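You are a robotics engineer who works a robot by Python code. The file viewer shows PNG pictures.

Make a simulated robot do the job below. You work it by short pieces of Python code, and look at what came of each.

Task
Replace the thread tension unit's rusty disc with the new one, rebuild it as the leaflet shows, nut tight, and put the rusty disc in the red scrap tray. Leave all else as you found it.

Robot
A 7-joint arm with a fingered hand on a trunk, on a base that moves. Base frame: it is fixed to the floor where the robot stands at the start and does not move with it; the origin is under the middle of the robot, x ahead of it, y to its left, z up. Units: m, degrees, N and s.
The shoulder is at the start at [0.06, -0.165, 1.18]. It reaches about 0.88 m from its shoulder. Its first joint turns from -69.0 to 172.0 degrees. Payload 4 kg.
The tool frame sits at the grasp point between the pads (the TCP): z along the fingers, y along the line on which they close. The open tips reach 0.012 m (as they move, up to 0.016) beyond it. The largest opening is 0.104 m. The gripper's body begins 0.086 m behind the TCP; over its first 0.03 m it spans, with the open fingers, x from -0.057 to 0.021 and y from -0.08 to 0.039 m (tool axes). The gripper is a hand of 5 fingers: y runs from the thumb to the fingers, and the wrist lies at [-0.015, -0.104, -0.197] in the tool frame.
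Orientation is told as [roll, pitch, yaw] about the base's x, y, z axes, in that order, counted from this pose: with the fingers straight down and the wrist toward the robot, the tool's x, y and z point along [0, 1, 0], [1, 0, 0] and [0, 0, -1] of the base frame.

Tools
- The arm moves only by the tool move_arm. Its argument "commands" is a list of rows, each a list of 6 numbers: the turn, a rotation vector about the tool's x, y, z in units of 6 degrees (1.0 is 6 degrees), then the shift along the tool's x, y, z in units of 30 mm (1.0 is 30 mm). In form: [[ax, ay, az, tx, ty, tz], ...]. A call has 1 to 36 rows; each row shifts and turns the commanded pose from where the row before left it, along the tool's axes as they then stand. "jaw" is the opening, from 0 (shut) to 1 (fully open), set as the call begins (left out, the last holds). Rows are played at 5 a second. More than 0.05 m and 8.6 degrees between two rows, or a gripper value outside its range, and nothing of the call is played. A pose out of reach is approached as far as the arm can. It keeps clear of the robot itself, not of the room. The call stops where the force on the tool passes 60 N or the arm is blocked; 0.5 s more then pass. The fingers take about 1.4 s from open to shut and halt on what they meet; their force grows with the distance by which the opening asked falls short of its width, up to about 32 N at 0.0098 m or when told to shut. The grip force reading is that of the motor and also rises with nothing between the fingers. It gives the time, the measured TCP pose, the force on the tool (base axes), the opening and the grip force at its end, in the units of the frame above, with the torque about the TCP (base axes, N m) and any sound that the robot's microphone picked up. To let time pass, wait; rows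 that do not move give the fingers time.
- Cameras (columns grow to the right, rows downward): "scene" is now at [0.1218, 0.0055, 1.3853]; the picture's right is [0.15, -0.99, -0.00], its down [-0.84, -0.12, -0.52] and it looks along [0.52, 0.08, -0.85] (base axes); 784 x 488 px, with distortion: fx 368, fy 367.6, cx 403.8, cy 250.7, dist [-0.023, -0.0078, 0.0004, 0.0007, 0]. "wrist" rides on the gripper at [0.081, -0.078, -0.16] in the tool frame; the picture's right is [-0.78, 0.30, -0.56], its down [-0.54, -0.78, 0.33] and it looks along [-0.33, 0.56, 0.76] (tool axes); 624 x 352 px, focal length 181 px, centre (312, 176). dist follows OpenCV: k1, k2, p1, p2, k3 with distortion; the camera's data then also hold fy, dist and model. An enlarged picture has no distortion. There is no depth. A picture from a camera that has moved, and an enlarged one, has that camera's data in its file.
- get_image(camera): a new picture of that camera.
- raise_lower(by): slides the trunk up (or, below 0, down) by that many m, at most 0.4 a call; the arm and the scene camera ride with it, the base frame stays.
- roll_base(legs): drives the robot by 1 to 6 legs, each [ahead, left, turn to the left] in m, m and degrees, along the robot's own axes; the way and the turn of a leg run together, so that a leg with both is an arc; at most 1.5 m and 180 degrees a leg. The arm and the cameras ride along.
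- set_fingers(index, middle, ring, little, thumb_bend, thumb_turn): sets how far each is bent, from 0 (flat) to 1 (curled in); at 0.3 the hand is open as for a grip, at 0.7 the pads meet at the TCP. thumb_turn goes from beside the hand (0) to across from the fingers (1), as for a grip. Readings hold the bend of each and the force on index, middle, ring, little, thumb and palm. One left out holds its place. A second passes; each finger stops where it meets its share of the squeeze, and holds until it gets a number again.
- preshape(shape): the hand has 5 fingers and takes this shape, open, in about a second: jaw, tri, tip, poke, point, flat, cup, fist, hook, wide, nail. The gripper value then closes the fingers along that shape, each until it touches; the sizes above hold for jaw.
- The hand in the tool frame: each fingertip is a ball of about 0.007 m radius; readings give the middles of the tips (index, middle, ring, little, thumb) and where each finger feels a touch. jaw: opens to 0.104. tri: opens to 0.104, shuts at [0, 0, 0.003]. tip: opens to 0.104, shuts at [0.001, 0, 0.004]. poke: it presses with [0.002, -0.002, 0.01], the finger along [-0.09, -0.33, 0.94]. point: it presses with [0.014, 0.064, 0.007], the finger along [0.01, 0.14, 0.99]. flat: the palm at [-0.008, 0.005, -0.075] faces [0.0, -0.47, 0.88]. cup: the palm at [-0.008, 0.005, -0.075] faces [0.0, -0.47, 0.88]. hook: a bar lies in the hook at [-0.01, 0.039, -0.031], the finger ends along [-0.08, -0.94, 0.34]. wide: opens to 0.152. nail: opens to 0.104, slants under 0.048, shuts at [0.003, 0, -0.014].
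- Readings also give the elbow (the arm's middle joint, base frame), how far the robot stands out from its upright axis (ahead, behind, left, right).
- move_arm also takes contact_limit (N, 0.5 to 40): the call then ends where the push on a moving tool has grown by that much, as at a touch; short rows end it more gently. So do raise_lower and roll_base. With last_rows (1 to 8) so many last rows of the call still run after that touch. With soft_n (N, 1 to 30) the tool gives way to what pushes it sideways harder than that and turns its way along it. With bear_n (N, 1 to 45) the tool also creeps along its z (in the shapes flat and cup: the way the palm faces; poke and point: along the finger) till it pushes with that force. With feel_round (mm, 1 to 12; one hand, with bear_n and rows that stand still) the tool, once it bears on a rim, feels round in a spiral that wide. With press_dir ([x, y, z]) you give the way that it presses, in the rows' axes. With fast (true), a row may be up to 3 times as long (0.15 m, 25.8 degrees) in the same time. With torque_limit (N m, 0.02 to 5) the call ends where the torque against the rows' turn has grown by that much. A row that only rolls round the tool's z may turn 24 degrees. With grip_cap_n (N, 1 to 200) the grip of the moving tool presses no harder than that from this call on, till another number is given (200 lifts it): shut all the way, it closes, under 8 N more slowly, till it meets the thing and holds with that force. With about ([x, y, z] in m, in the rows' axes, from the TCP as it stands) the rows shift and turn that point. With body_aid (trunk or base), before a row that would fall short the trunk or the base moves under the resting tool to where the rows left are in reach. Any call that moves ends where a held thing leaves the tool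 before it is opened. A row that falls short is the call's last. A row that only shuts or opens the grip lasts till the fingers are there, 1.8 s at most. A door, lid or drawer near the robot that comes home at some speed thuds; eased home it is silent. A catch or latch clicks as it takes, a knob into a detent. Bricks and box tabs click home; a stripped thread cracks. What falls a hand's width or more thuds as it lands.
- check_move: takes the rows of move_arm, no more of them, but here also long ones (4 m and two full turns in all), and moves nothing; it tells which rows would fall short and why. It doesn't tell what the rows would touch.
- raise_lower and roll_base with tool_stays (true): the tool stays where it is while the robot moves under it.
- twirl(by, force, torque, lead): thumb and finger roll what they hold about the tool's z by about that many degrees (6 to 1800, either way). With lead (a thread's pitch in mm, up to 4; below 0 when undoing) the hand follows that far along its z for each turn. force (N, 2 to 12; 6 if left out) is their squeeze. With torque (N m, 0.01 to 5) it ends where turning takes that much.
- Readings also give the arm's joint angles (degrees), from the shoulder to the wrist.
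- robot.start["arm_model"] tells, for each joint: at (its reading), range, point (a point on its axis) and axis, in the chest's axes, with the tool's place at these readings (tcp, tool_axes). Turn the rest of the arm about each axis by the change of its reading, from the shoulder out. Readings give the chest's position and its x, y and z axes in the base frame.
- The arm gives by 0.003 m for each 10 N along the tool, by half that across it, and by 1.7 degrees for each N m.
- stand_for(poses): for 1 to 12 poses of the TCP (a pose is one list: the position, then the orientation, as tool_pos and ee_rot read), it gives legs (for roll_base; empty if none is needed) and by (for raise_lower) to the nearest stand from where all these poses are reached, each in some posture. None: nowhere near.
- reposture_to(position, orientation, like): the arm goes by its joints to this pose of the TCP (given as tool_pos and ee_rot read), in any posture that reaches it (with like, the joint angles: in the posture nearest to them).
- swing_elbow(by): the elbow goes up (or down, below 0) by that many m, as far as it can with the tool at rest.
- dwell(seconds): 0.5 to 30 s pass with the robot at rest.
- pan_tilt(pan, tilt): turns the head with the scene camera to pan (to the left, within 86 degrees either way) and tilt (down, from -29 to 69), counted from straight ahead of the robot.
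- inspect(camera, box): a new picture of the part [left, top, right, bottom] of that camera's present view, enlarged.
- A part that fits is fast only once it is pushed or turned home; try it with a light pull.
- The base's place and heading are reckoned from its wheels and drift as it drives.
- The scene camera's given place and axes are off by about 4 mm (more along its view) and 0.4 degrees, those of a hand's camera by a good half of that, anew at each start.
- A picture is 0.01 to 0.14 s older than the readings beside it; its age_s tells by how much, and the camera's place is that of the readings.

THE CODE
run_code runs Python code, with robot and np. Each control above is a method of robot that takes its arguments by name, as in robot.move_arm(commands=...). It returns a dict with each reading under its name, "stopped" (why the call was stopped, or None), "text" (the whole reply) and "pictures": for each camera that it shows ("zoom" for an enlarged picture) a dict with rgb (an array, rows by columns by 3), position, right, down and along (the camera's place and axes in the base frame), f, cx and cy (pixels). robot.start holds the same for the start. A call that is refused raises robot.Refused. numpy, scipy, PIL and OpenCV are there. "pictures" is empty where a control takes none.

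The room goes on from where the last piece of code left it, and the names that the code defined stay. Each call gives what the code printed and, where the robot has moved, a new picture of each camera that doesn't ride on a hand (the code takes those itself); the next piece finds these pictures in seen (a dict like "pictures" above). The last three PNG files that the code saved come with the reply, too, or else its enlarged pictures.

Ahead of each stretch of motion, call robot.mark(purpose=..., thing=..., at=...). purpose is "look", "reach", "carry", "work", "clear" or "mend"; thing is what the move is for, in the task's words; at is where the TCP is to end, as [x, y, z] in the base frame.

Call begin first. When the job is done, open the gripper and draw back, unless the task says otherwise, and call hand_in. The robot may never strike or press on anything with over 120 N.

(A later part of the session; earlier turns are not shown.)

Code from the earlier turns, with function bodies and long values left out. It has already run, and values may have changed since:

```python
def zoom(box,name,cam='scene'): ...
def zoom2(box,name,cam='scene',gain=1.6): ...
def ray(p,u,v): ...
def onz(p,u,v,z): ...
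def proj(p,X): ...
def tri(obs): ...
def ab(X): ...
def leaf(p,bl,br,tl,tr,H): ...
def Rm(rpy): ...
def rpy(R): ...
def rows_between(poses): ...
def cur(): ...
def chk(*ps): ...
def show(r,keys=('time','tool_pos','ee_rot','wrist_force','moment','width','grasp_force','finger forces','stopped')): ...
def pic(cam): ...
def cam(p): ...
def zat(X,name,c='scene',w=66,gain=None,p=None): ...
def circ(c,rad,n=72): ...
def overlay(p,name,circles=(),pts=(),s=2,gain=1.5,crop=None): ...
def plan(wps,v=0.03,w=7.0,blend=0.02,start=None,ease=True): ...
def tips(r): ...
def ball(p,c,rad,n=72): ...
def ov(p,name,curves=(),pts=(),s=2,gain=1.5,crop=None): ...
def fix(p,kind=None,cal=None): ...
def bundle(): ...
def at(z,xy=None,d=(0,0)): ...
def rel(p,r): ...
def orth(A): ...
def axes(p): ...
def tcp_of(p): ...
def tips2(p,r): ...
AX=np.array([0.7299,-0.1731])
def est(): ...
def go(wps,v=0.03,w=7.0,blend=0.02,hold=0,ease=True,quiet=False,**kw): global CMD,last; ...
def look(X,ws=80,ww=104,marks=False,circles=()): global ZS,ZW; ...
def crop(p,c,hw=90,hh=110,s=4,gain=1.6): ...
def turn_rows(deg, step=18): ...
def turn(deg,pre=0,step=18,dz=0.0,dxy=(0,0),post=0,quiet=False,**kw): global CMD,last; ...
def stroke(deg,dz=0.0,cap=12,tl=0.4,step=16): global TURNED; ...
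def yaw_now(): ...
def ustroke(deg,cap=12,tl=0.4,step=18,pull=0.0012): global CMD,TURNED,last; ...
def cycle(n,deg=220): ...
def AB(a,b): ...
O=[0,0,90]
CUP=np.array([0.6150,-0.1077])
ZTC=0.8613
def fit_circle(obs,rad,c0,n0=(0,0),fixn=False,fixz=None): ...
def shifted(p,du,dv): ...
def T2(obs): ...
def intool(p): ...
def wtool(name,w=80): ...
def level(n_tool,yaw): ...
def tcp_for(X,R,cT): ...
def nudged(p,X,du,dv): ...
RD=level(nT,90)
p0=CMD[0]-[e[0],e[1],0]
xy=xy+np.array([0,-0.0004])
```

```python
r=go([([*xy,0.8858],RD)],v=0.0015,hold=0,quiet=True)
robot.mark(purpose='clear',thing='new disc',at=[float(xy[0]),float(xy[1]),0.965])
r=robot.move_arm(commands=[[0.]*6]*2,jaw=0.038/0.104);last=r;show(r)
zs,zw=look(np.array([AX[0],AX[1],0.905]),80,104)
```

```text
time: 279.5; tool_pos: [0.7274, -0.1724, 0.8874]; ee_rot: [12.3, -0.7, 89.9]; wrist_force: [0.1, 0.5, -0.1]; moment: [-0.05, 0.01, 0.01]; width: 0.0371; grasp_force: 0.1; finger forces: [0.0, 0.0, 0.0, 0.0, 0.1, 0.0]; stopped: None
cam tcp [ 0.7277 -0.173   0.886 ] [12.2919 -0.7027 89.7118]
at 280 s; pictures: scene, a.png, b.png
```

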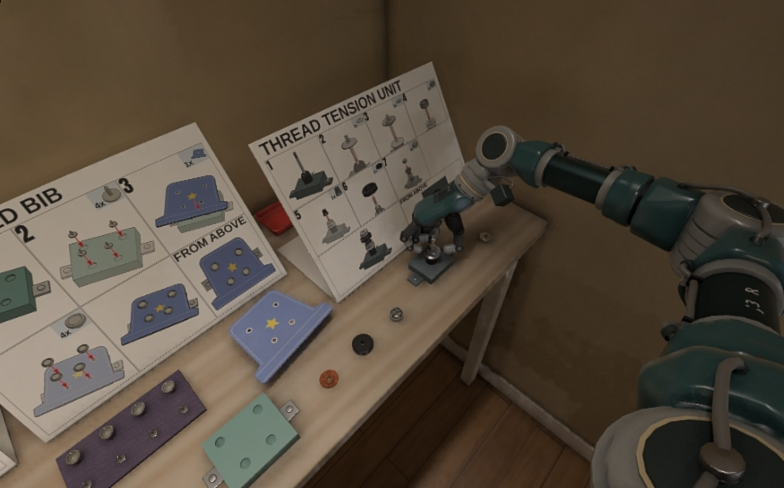

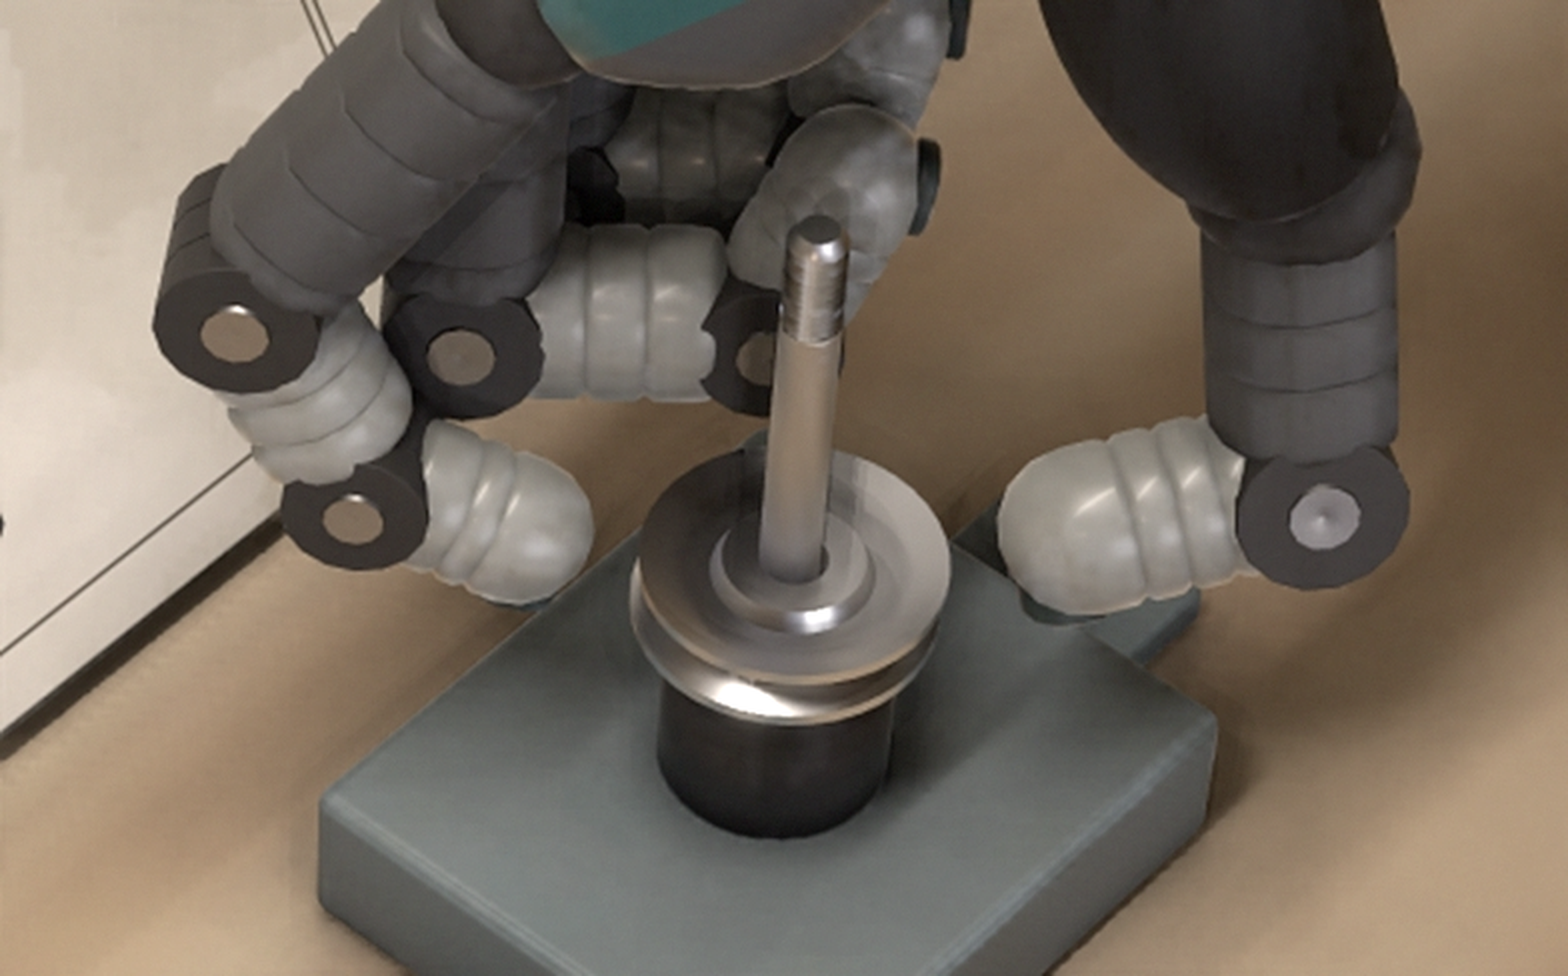

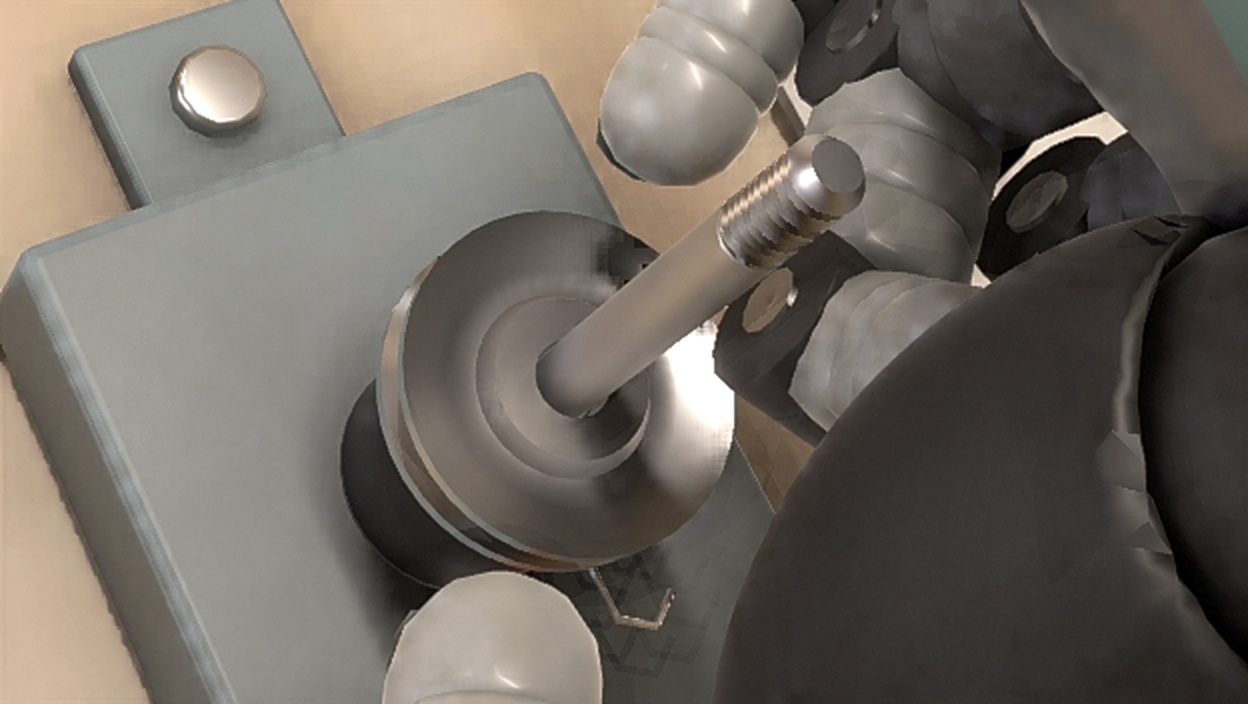

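```python
r=go([([*xy,0.93],RD),([xy[0]-0.002,xy[1],0.962],RD)],v=0.018,blend=0.005,quiet=True)
robot.mark(purpose='reach',thing='cup with spring',at=[float(CUP[0]),float(CUP[1]),float(ZTC)])
r=go([([0.68,-0.145,0.965],[6,-0.5,90]),(at(0.915,CUP),O)],v=0.03,blend=0.03,quiet=True)
r=robot.preshape(shape='tri');last=r;show(r)
zs,zw=look(np.array([CUP[0],CUP[1],0.858]),60,80,circles=[(np.array([CUP[0],CUP[1],0.8585]),0.0125)])
```

```text
time: 283.8; tool_pos: [0.6141, -0.1062, 0.9164]; ee_rot: [0.1, 0.1, 89.9]; wrist_force: [-0.4, 0.3, 0.0]; moment: [0.03, -0.01, 0.0]; width: 0.0922; grasp_force: 0.0; finger forces: [0.1, 0.1, 0.1, 0.0, 0.0, 0.0]; stopped: None
cam tcp [ 0.6143 -0.1069  0.9153] [ 0.1007 -0.064  89.9574]
at 284 s; pictures: scene, a.png, b.png
```

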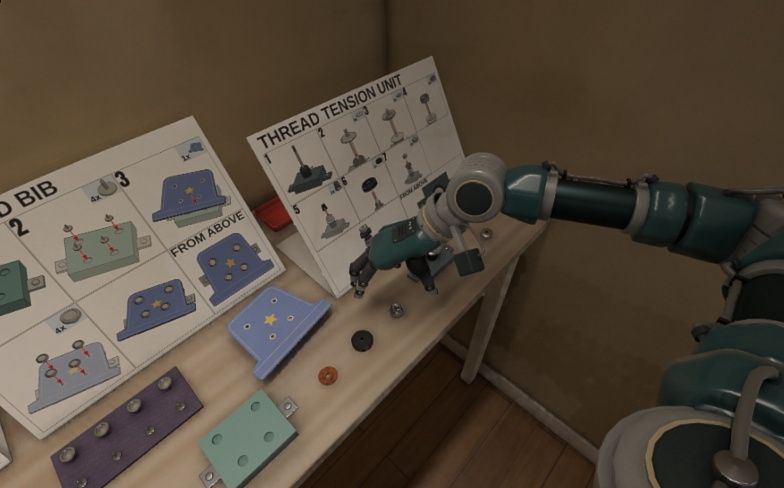

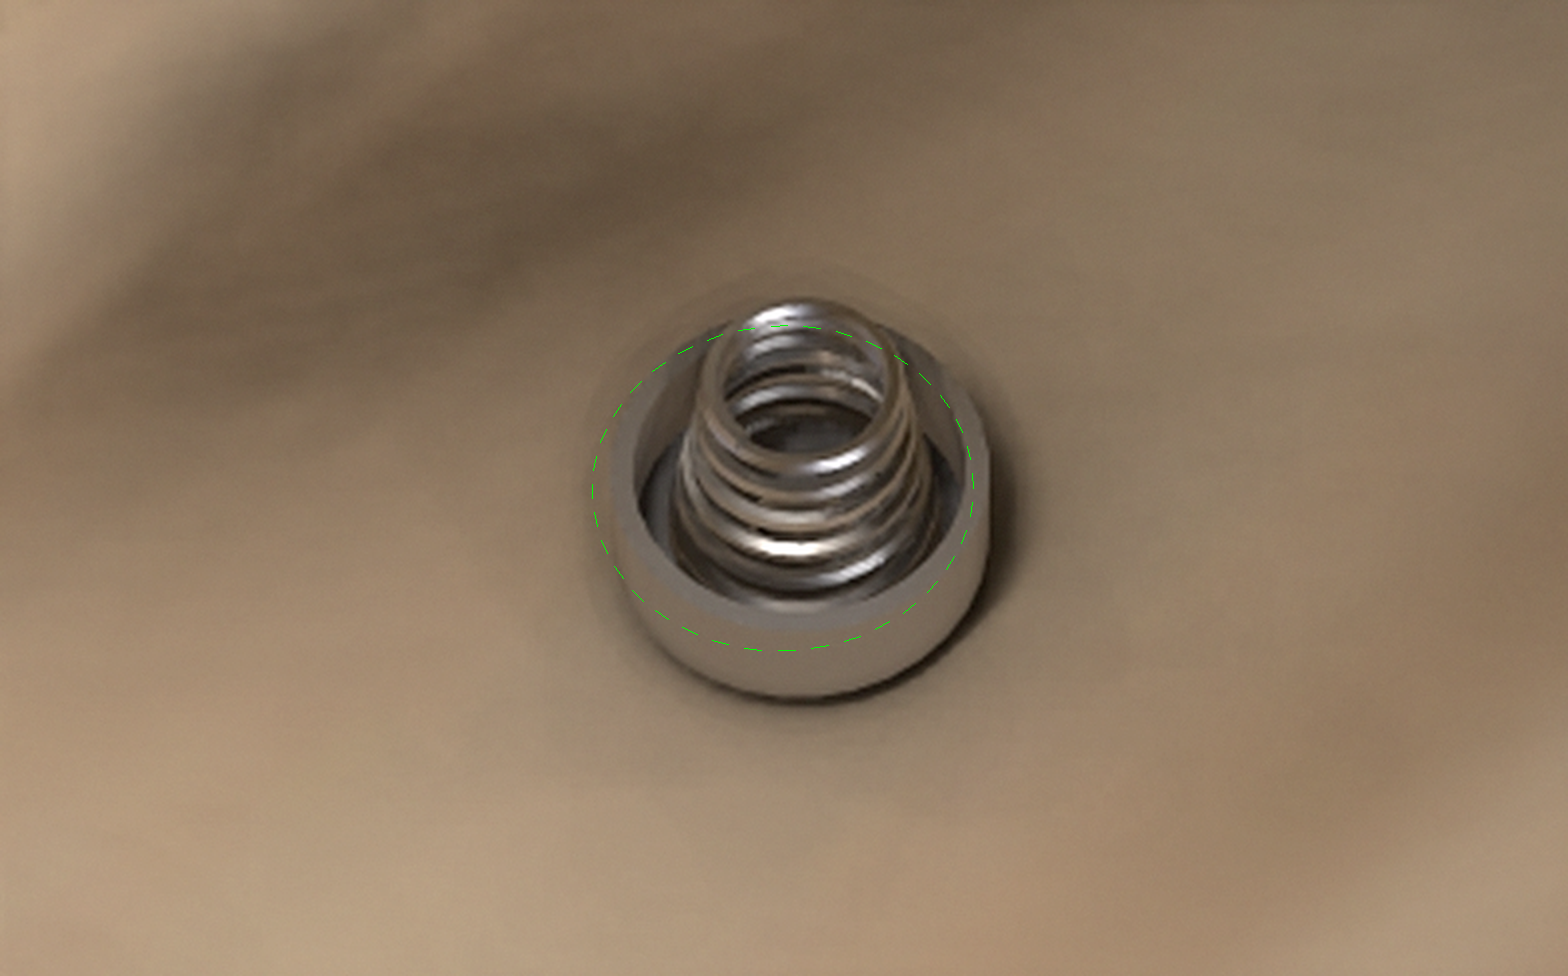

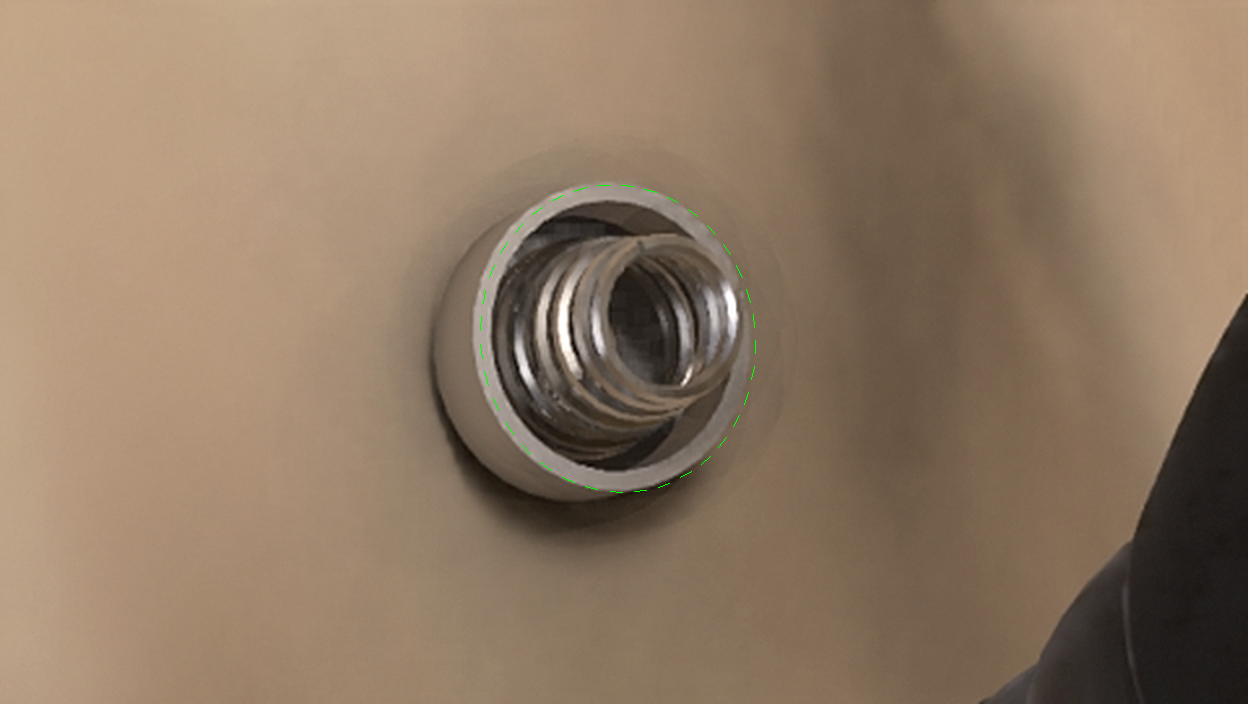

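```python
r=go([(at(0.872,CUP),O),(at(ZTC,CUP),O)],v=0.009,jaw=0.042/0.104,hold=1,quiet=True)
show(r)
r=robot.move_arm(commands=[[0.]*6]*2,jaw=0,grip_cap_n=8);last=r;show(r)
zs,zw=look(np.array([CUP[0],CUP[1],0.858]),70,90)
```

```text
time: 286.3; tool_pos: [0.6145, -0.1077, 0.8622]; ee_rot: [-0.3, -0.1, 90.1]; wrist_force: [0.0, 0.4, 0.2]; moment: [0.02, -0.02, -0.01]; width: 0.0398; grasp_force: 0.1; finger forces: [0.0, 0.2, 0.0, 0.0, 0.0, 0.0]; stopped: None
time: 287.8; tool_pos: [0.6149, -0.1074, 0.8624]; ee_rot: [-0.3, -0.1, 90.1]; wrist_force: [-0.2, 0.6, 0.1]; moment: [0.03, -0.03, 0.0]; width: 0.0152; grasp_force: 5.5; finger forces: [4.5, 2.9, 0.1, 0.0, 7.0, 0.1]; stopped: None
cam tcp [ 0.613  -0.1075  0.863 ] [-0.2815  0.0229 89.9024]
at 288 s; pictures: scene, a.png, b.png
```

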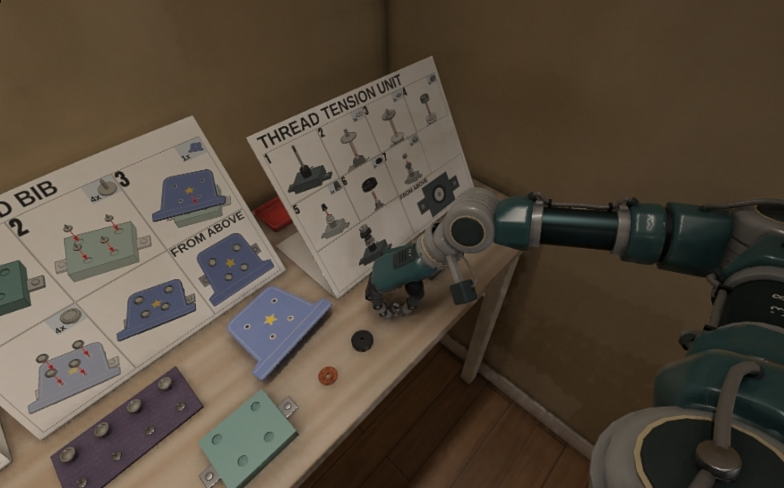

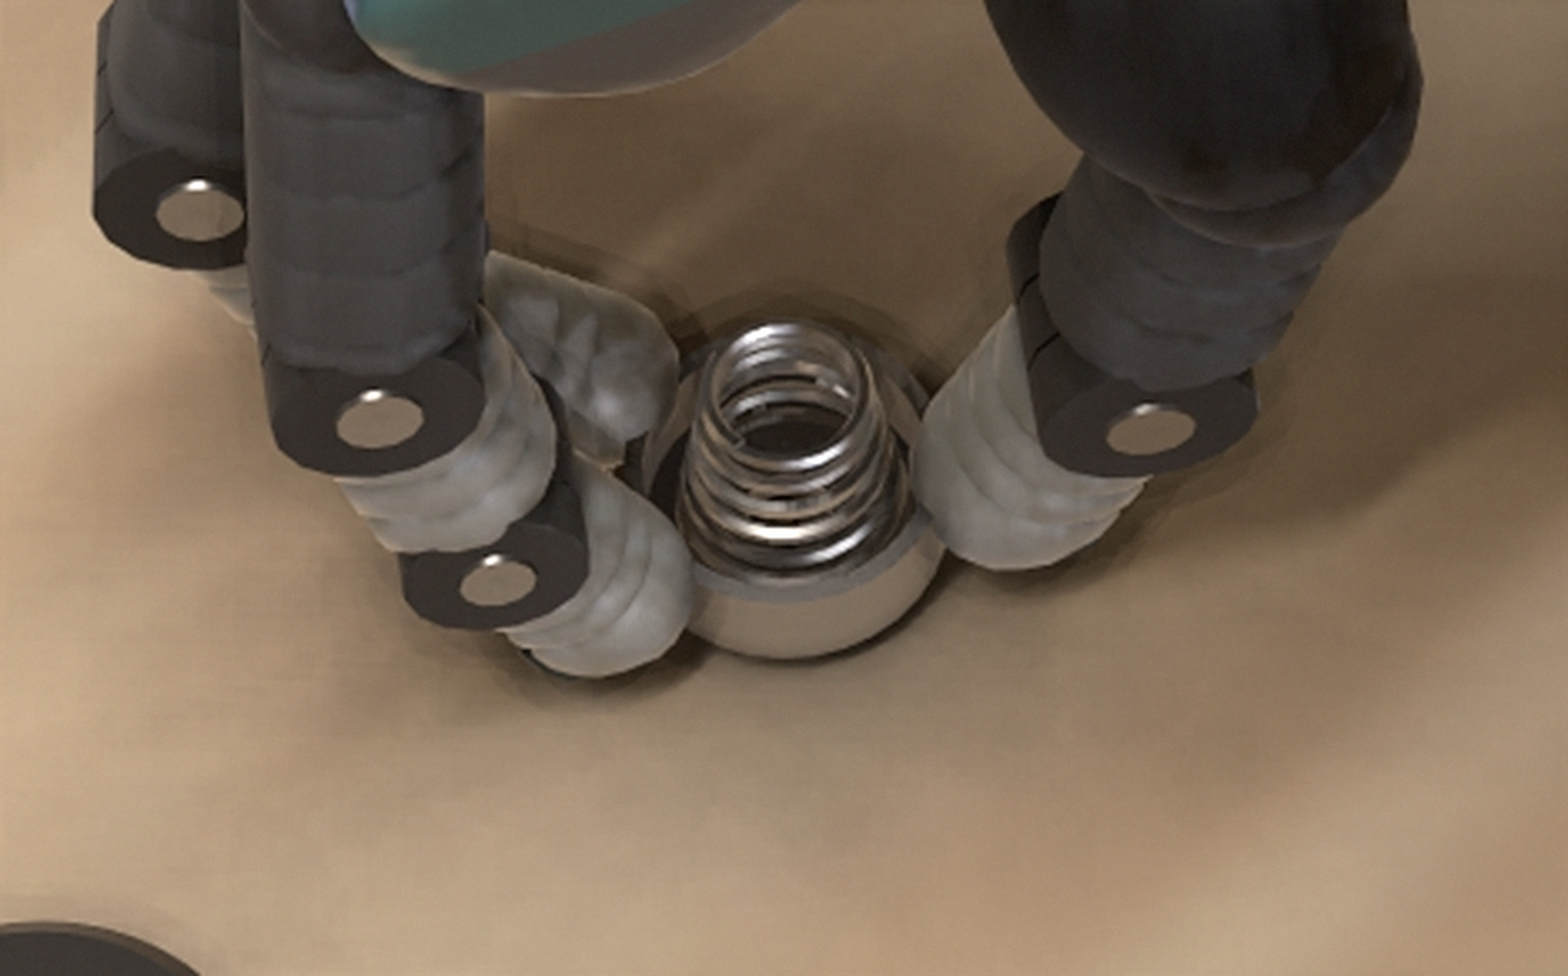

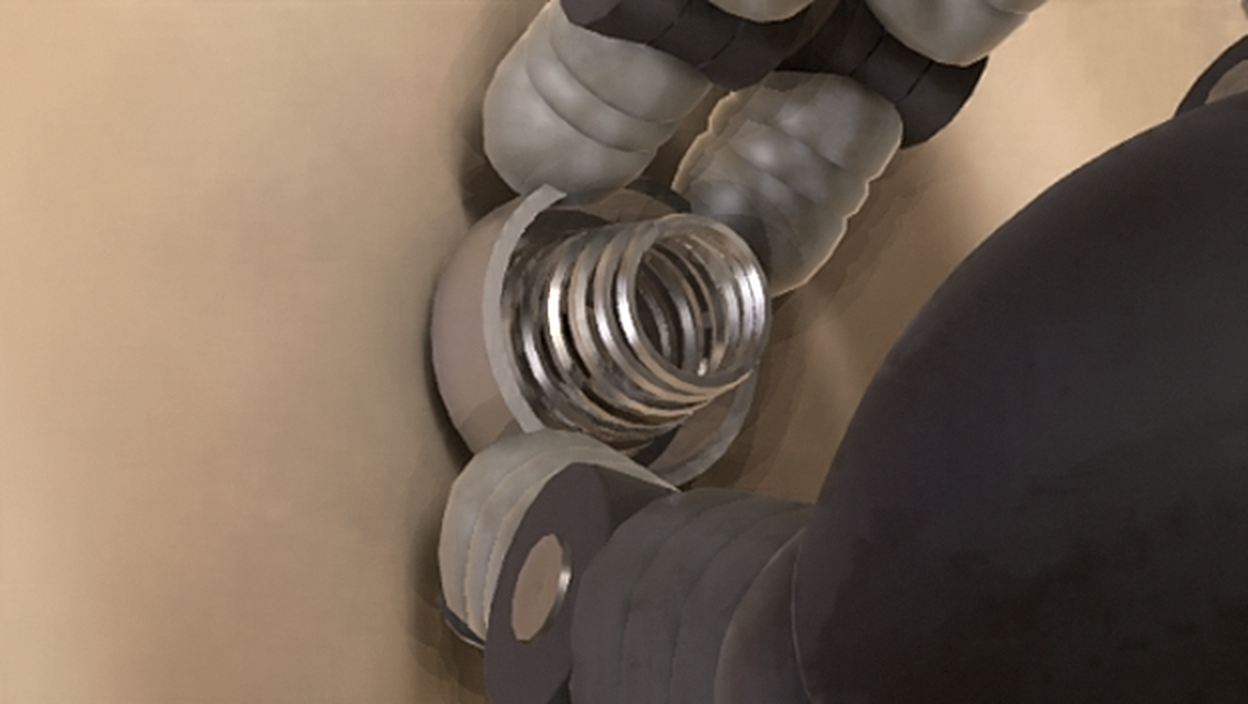

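```python
def c3(P):
    P=np.array(P)[:,:2];A=np.c_[2*P,np.ones(len(P))];b=(P**2).sum(1)
    s=np.linalg.lstsq(A,b,rcond=None)[0];return s[:2],np.sqrt(s[2]+s[0]**2+s[1]**2)
print(c3([[0.0071,0.0096,0],[-0.0044,0.0111,0],[-0.0001,-0.0116,0]]))
robot.mark(purpose='carry',thing='cup with spring',at=[float(AX[0]),float(AX[1]),0.910])
r=go([(at(0.875,CUP),O)],v=0.007,quiet=True,ease=False)
r=go([(at(0.955,CUP,(0.02,-0.012)),O),(at(0.972,AX,(-0.03,0.018)),O),(at(0.960),O)],v=0.022,blend=0.03,hold=1)
print(last['touch'] if 'touch' in last else None,last['fingertips'])
zs,zw=look(np.array([AX[0],AX[1],0.945]),70,90)
```

```text
(array([0.    , 0.0002]), np.float64(0.011781323589658044))
time: 291.3; tool_pos: [0.7299, -0.1729, 0.9614]; ee_rot: [-0.2, -0.2, 90.1]; wrist_force: [-0.5, 0.4, -0.8]; moment: [0.0, 0.01, 0.01]; width: 0.0156; grasp_force: 6.2; finger forces: [4.7, 2.8, 0.0, 0.0, 7.3, 0.1]; stopped: None
   cam tcp [ 0.7291 -0.1733  0.9609]
[[0.0064, 0.0101, 0.004], [-0.0063, 0.0108, 0.0034], None, None, [0.0008, -0.0119, 0.0033]] [[0.0092, 0.0143, 0.0048], [-0.01, 0.0151, 0.0025], [-0.0243, -0.0041, -0.0665], [-0.0376, -0.0055, -0.07], [0.0008, -0.017, 0.0027]]
cam tcp [ 0.7291 -0.1733  0.9609] [-0.3077 -0.0031 90.032 ]
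at 291 s; pictures: scene, a.png, b.png
```

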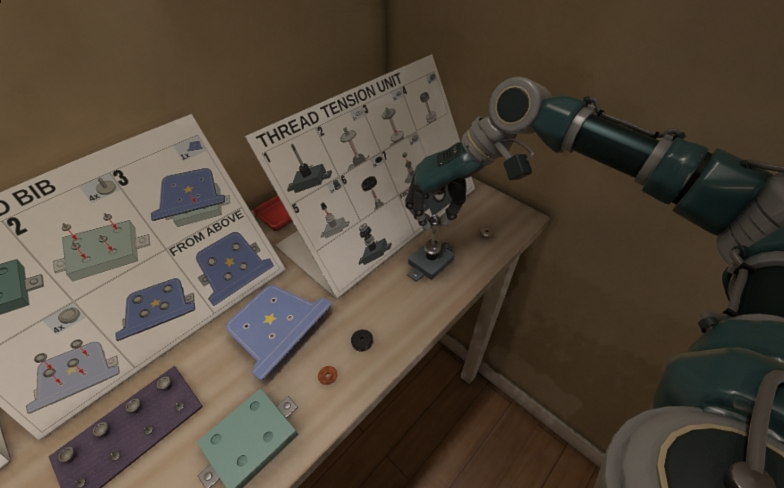

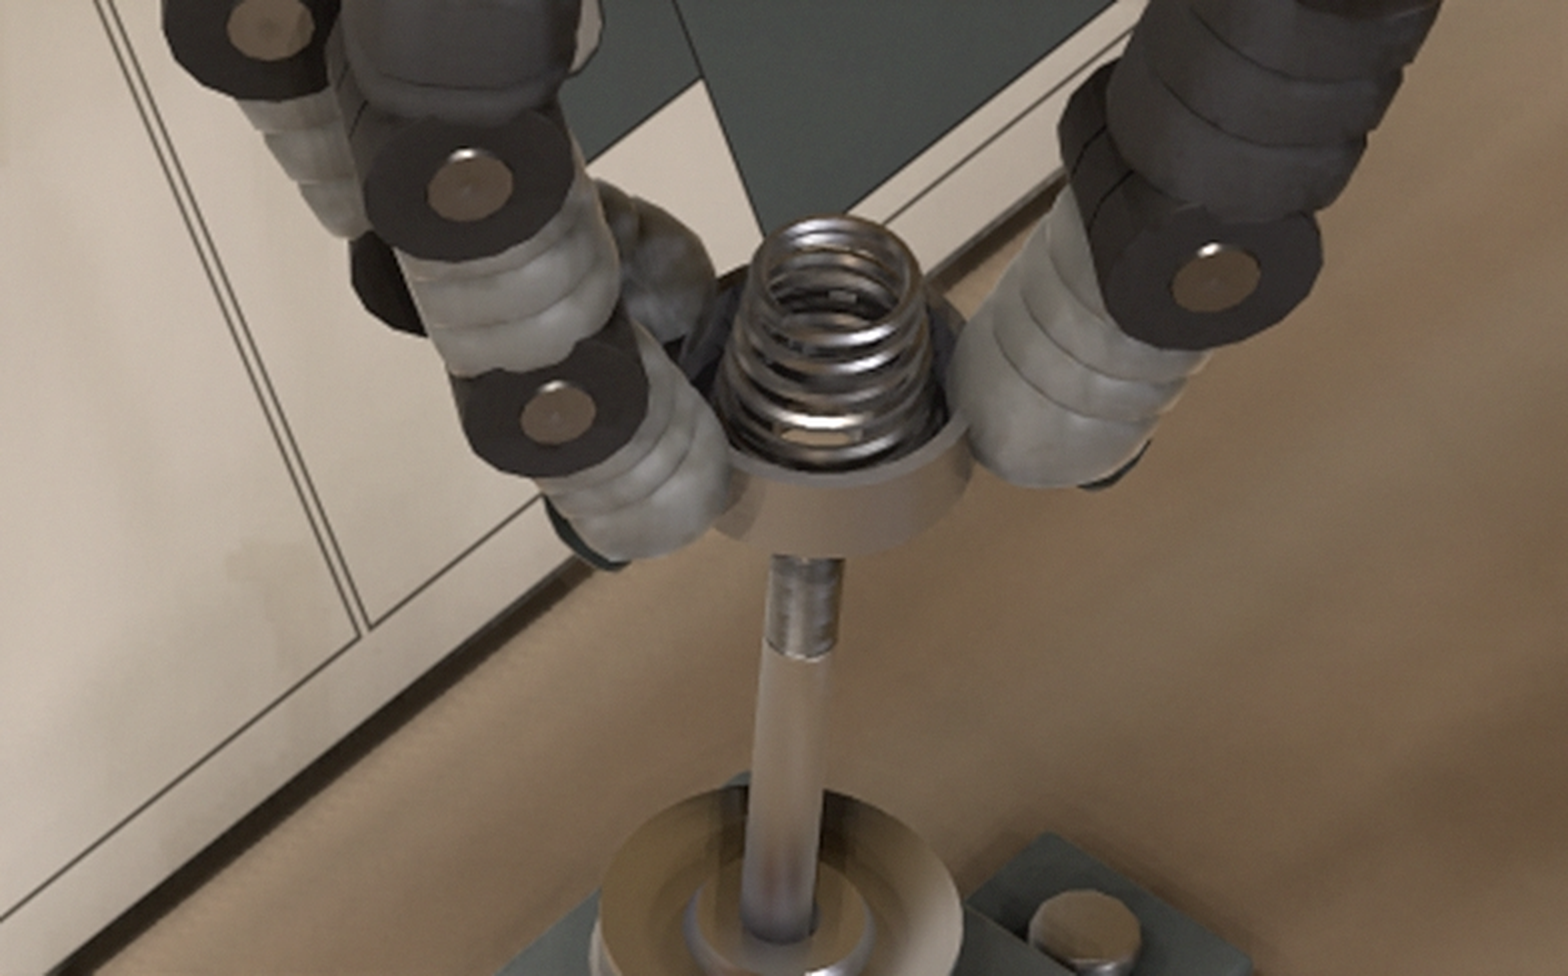

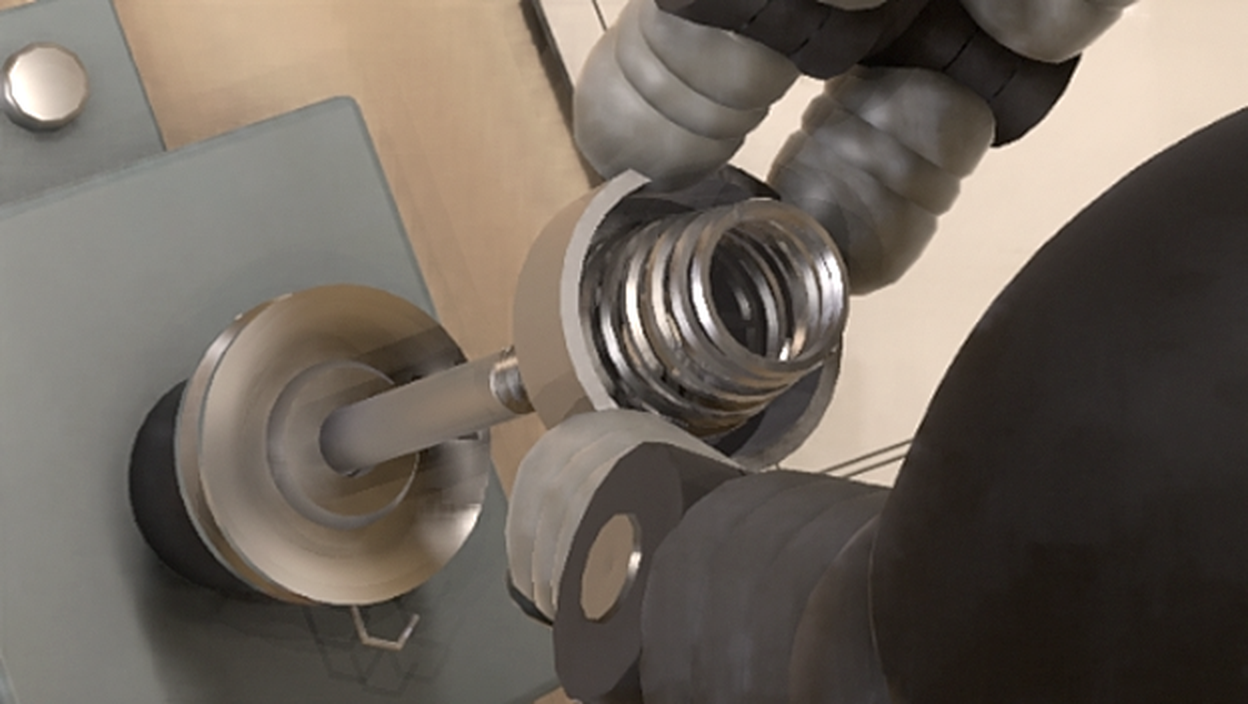

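```python
rimS=[(735,465),(770,480),(830,487),(880,480),(920,462),(950,440)]
rimW=[(632,170),(600,193),(575,230),(562,275),(561,320),(570,365),(592,405),(770,468),(805,440),(830,405),(840,365),(730,165)]
botS=[(715,528),(740,543),(770,553),(850,557),(900,547),(940,522),(965,495)]
botW=[(555,220),(528,260),(514,310),(516,360),(530,405)]
c1,n1=fit_circle([(zs,rimS),(zw,rimW)],0.0125,[AX[0],AX[1],0.957])
c1f,_=fit_circle([(zs,rimS),(zw,rimW)],0.0125,[AX[0],AX[1],0.957],fixn=True)
c2,n2=fit_circle([(zs,botS),(zw,botW)],0.0125,[AX[0],AX[1],0.949],fixn=True)
thS=[(762,638),(775,652),(800,659),(825,654),(837,645)];thW=[(497,360),(490,375),(492,392),(503,407),(520,414)]
c3_,n3=fit_circle([(zs,thS),(zw,thW)],0.0032,[AX[0],AX[1],0.93],fixn=True)
dS=[(600,910),(610,870),(650,822),(700,795),(830,791),(890,812),(940,855),(962,905),(955,960)]
dW=[(340,285),(280,300),(235,345),(205,410),(200,470),(220,535),(270,585),(340,605),(410,590),(460,550),(488,480),(430,315)]
c4,n4=fit_circle([(zs,dS),(zw,dW)],0.016,[AX[0],AX[1],0.897])
ov(zs,'a.png',[circ(c1f,0.0125),circ(c2,0.0125),circ(c3_,0.0032),circ(c4,0.016)],[])
ov(zw,'b.png',[circ(c1f,0.0125),circ(c2,0.0125),circ(c3_,0.0032),circ(c4,0.016)],[],gain=1.1)
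```

```text
centre [ 0.7298 -0.1733  0.9588] normal [-0.0561  0.018   0.9983] tilt 3.4 az 162.2 rms 0.9
centre [ 0.7301 -0.1731  0.9579] normal [-0. -0.  1.] tilt 0.0 az -175.4 rms 1.43
centre [ 0.7305 -0.1734  0.9497] normal [-0. -0.  1.] tilt 0.0 az -150.9 rms 0.36
centre [ 0.73   -0.1734  0.9298] normal [-0. -0.  1.] tilt 0.0 az -118.6 rms 0.49
centre [ 0.7307 -0.1734  0.8947] normal [0.0393 0.088  0.9953] tilt 5.5 az 65.9 rms 3.12
at 291 s; pictures: a.png, b.png
```

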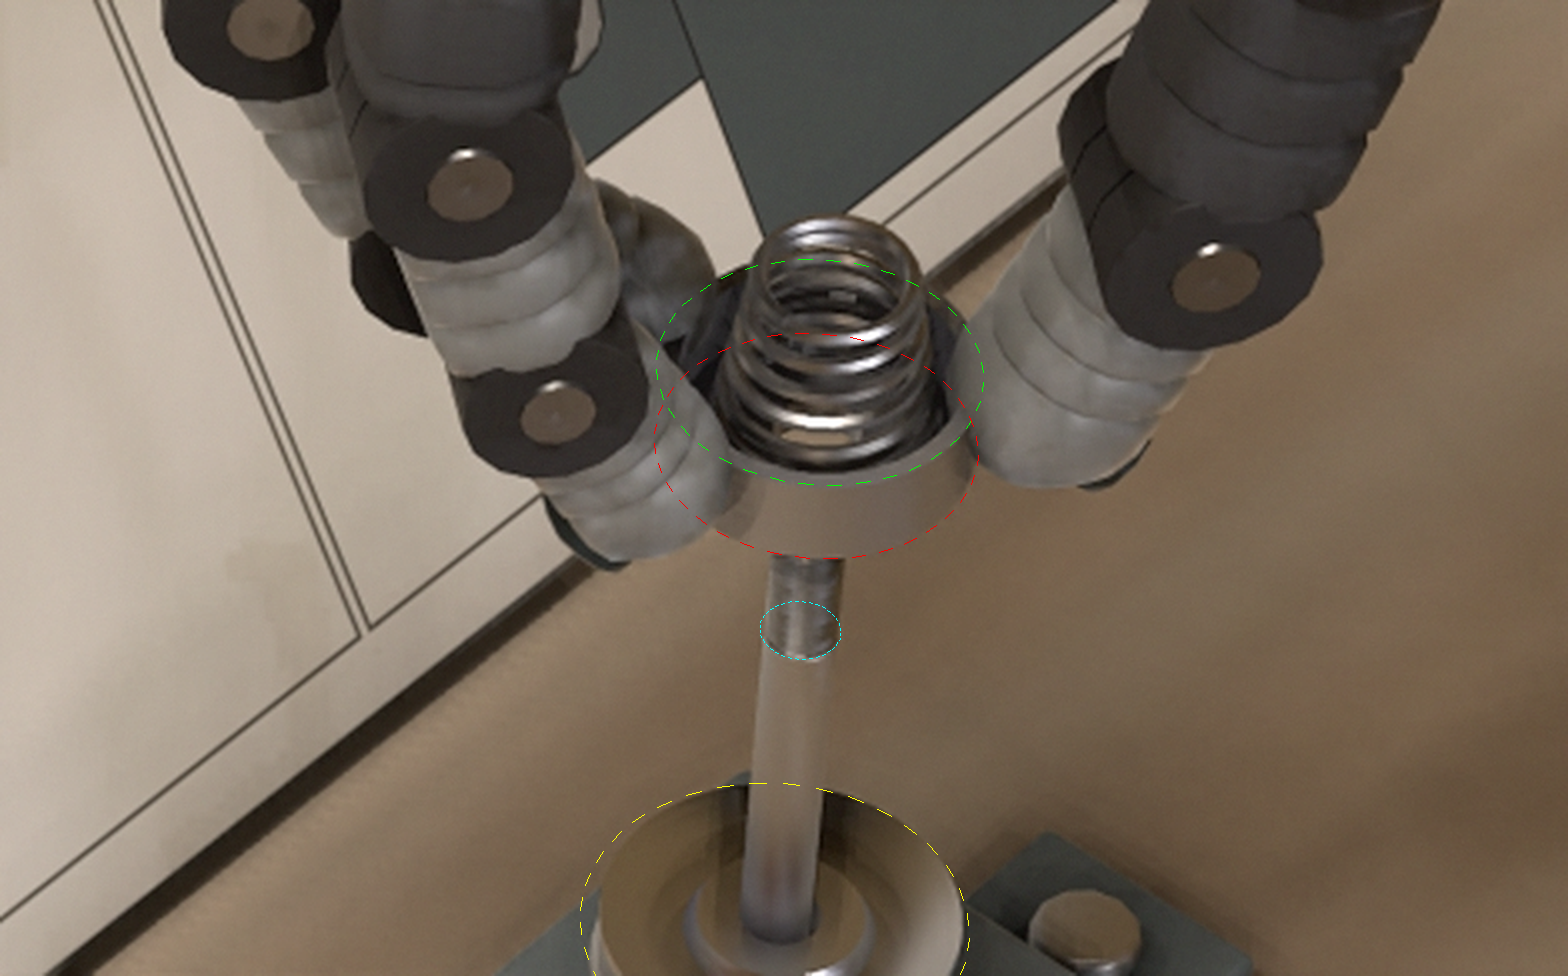

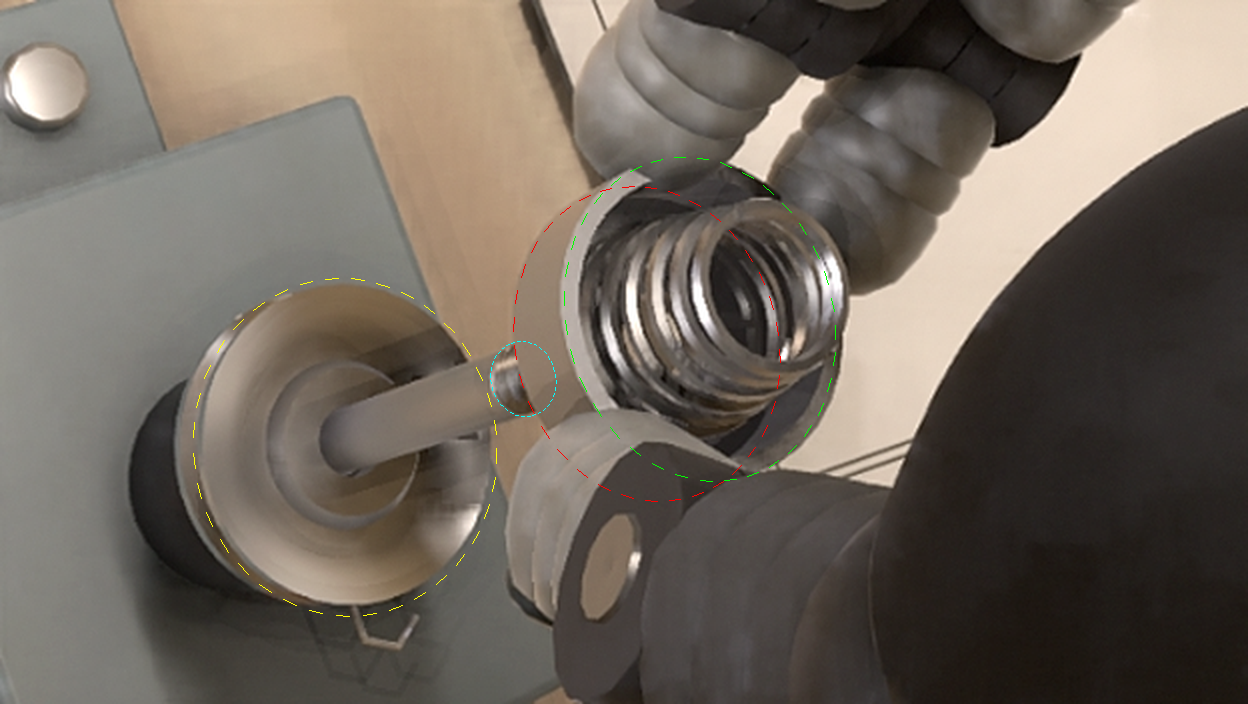

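```python
dC=(-0.0003,0.0)
r=go([(at(0.956,AX,dC),O),(at(0.943,AX,dC),O)],v=0.0025,contact_limit=4.0,hold=1)
zs,zw=look(np.array([AX[0],AX[1],0.935]),70,90)
```

```text
time: 293.5; tool_pos: [0.7284, -0.172, 0.9457]; ee_rot: [-0.3, -0.1, 90.1]; wrist_force: [0.3, -0.6, 0.5]; moment: [-0.01, 0.0, 0.04]; width: 0.0152; grasp_force: 6.8; finger forces: [4.4, 2.9, 0.0, 0.1, 7.5, 0.1]; stopped: None
   cam tcp [ 0.7281 -0.1733  0.9449]
cam tcp [ 0.7281 -0.1733  0.9449] [-0.4062 -0.069  89.9496]
at 294 s; pictures: scene, a.png, b.png
```

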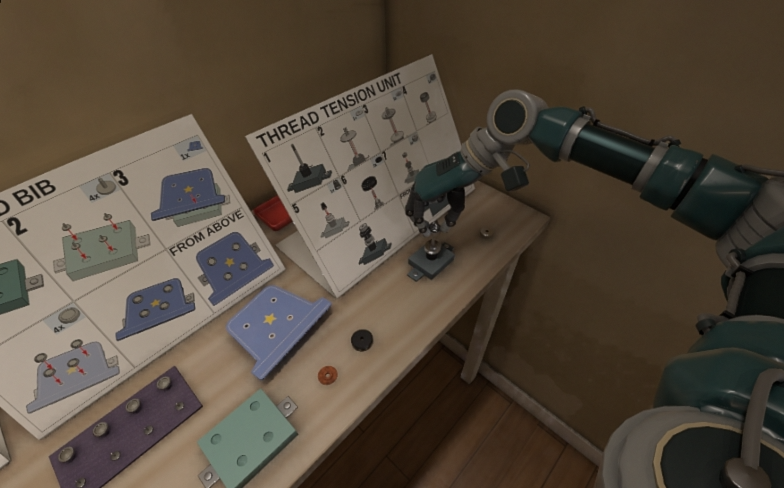

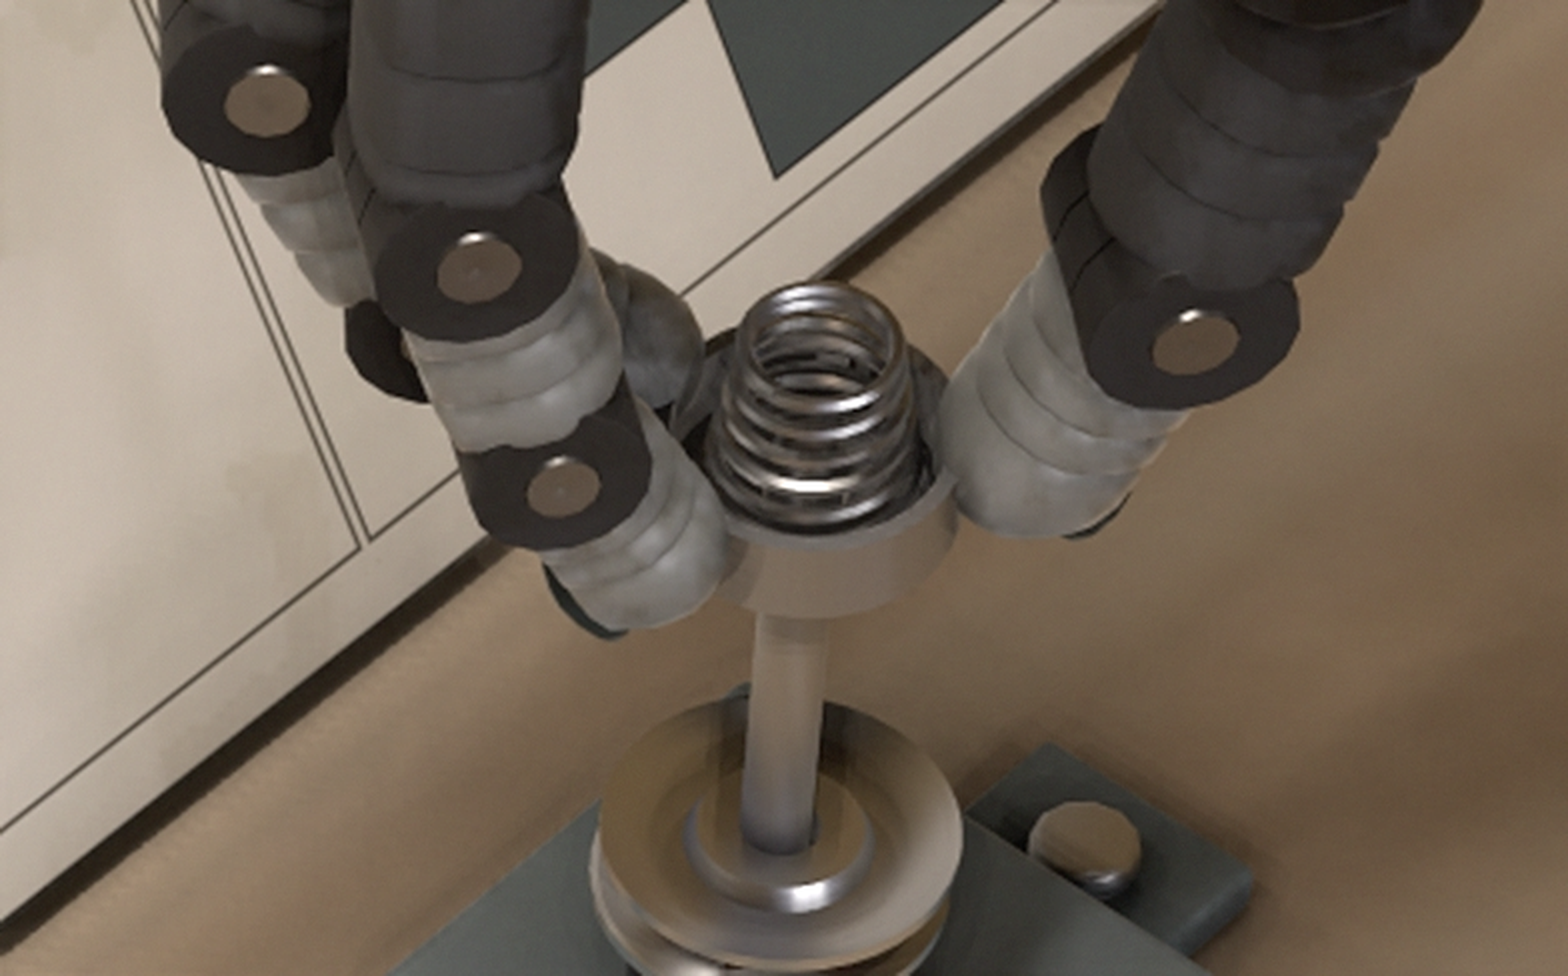

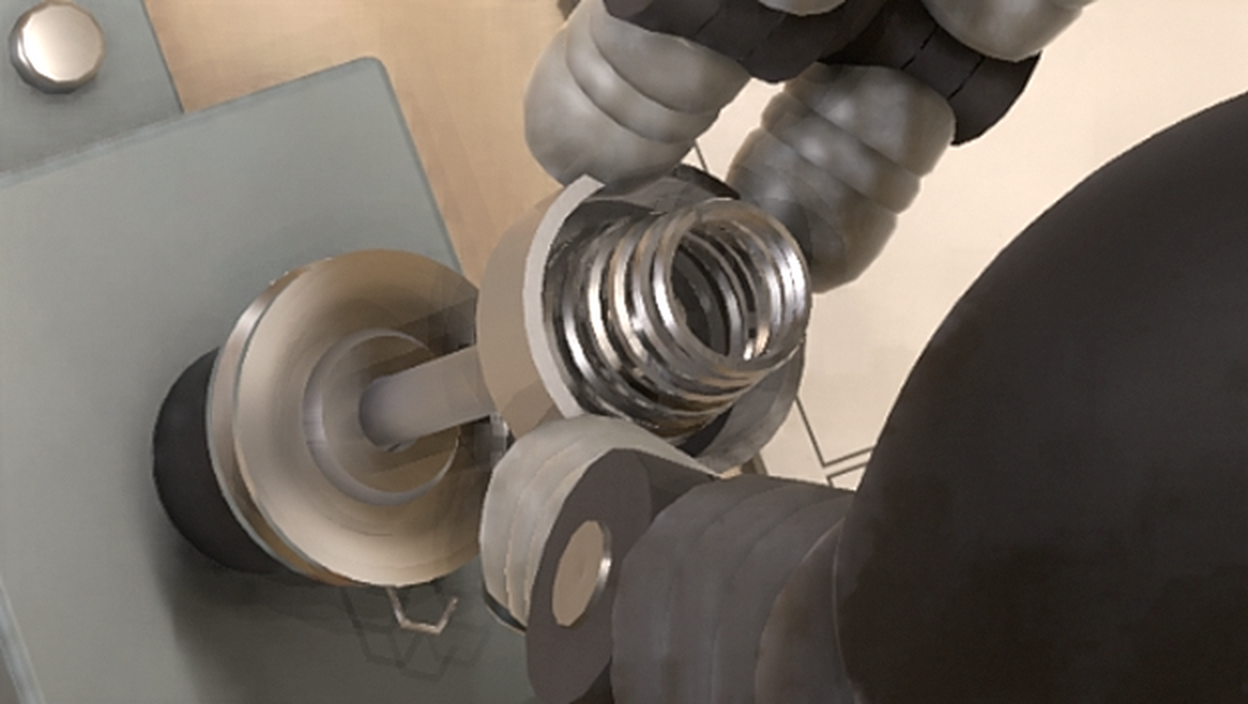

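```python
dC=(0.0,-0.0002)
r=go([(at(0.916,AX,dC),O),(at(0.9090,AX,dC),O)],v=0.004,contact_limit=6.0,hold=1)
zs,zw=look(np.array([AX[0],AX[1],0.91]),70,90)
```

```text
time: 296.3; tool_pos: [0.7287, -0.1727, 0.9106]; ee_rot: [-0.3, -0.1, 90.1]; wrist_force: [-0.3, -0.2, -0.7]; moment: [-0.01, 0.0, -0.01]; width: 0.014; grasp_force: 8.7; finger forces: [6.1, 2.8, 0.0, 0.0, 8.1, 0.0]; stopped: None
   cam tcp [ 0.7294 -0.1736  0.9101]
cam tcp [ 0.7294 -0.1736  0.9101] [-0.3715  0.0147 89.9177]
at 296 s; pictures: scene, a.png, b.png
```

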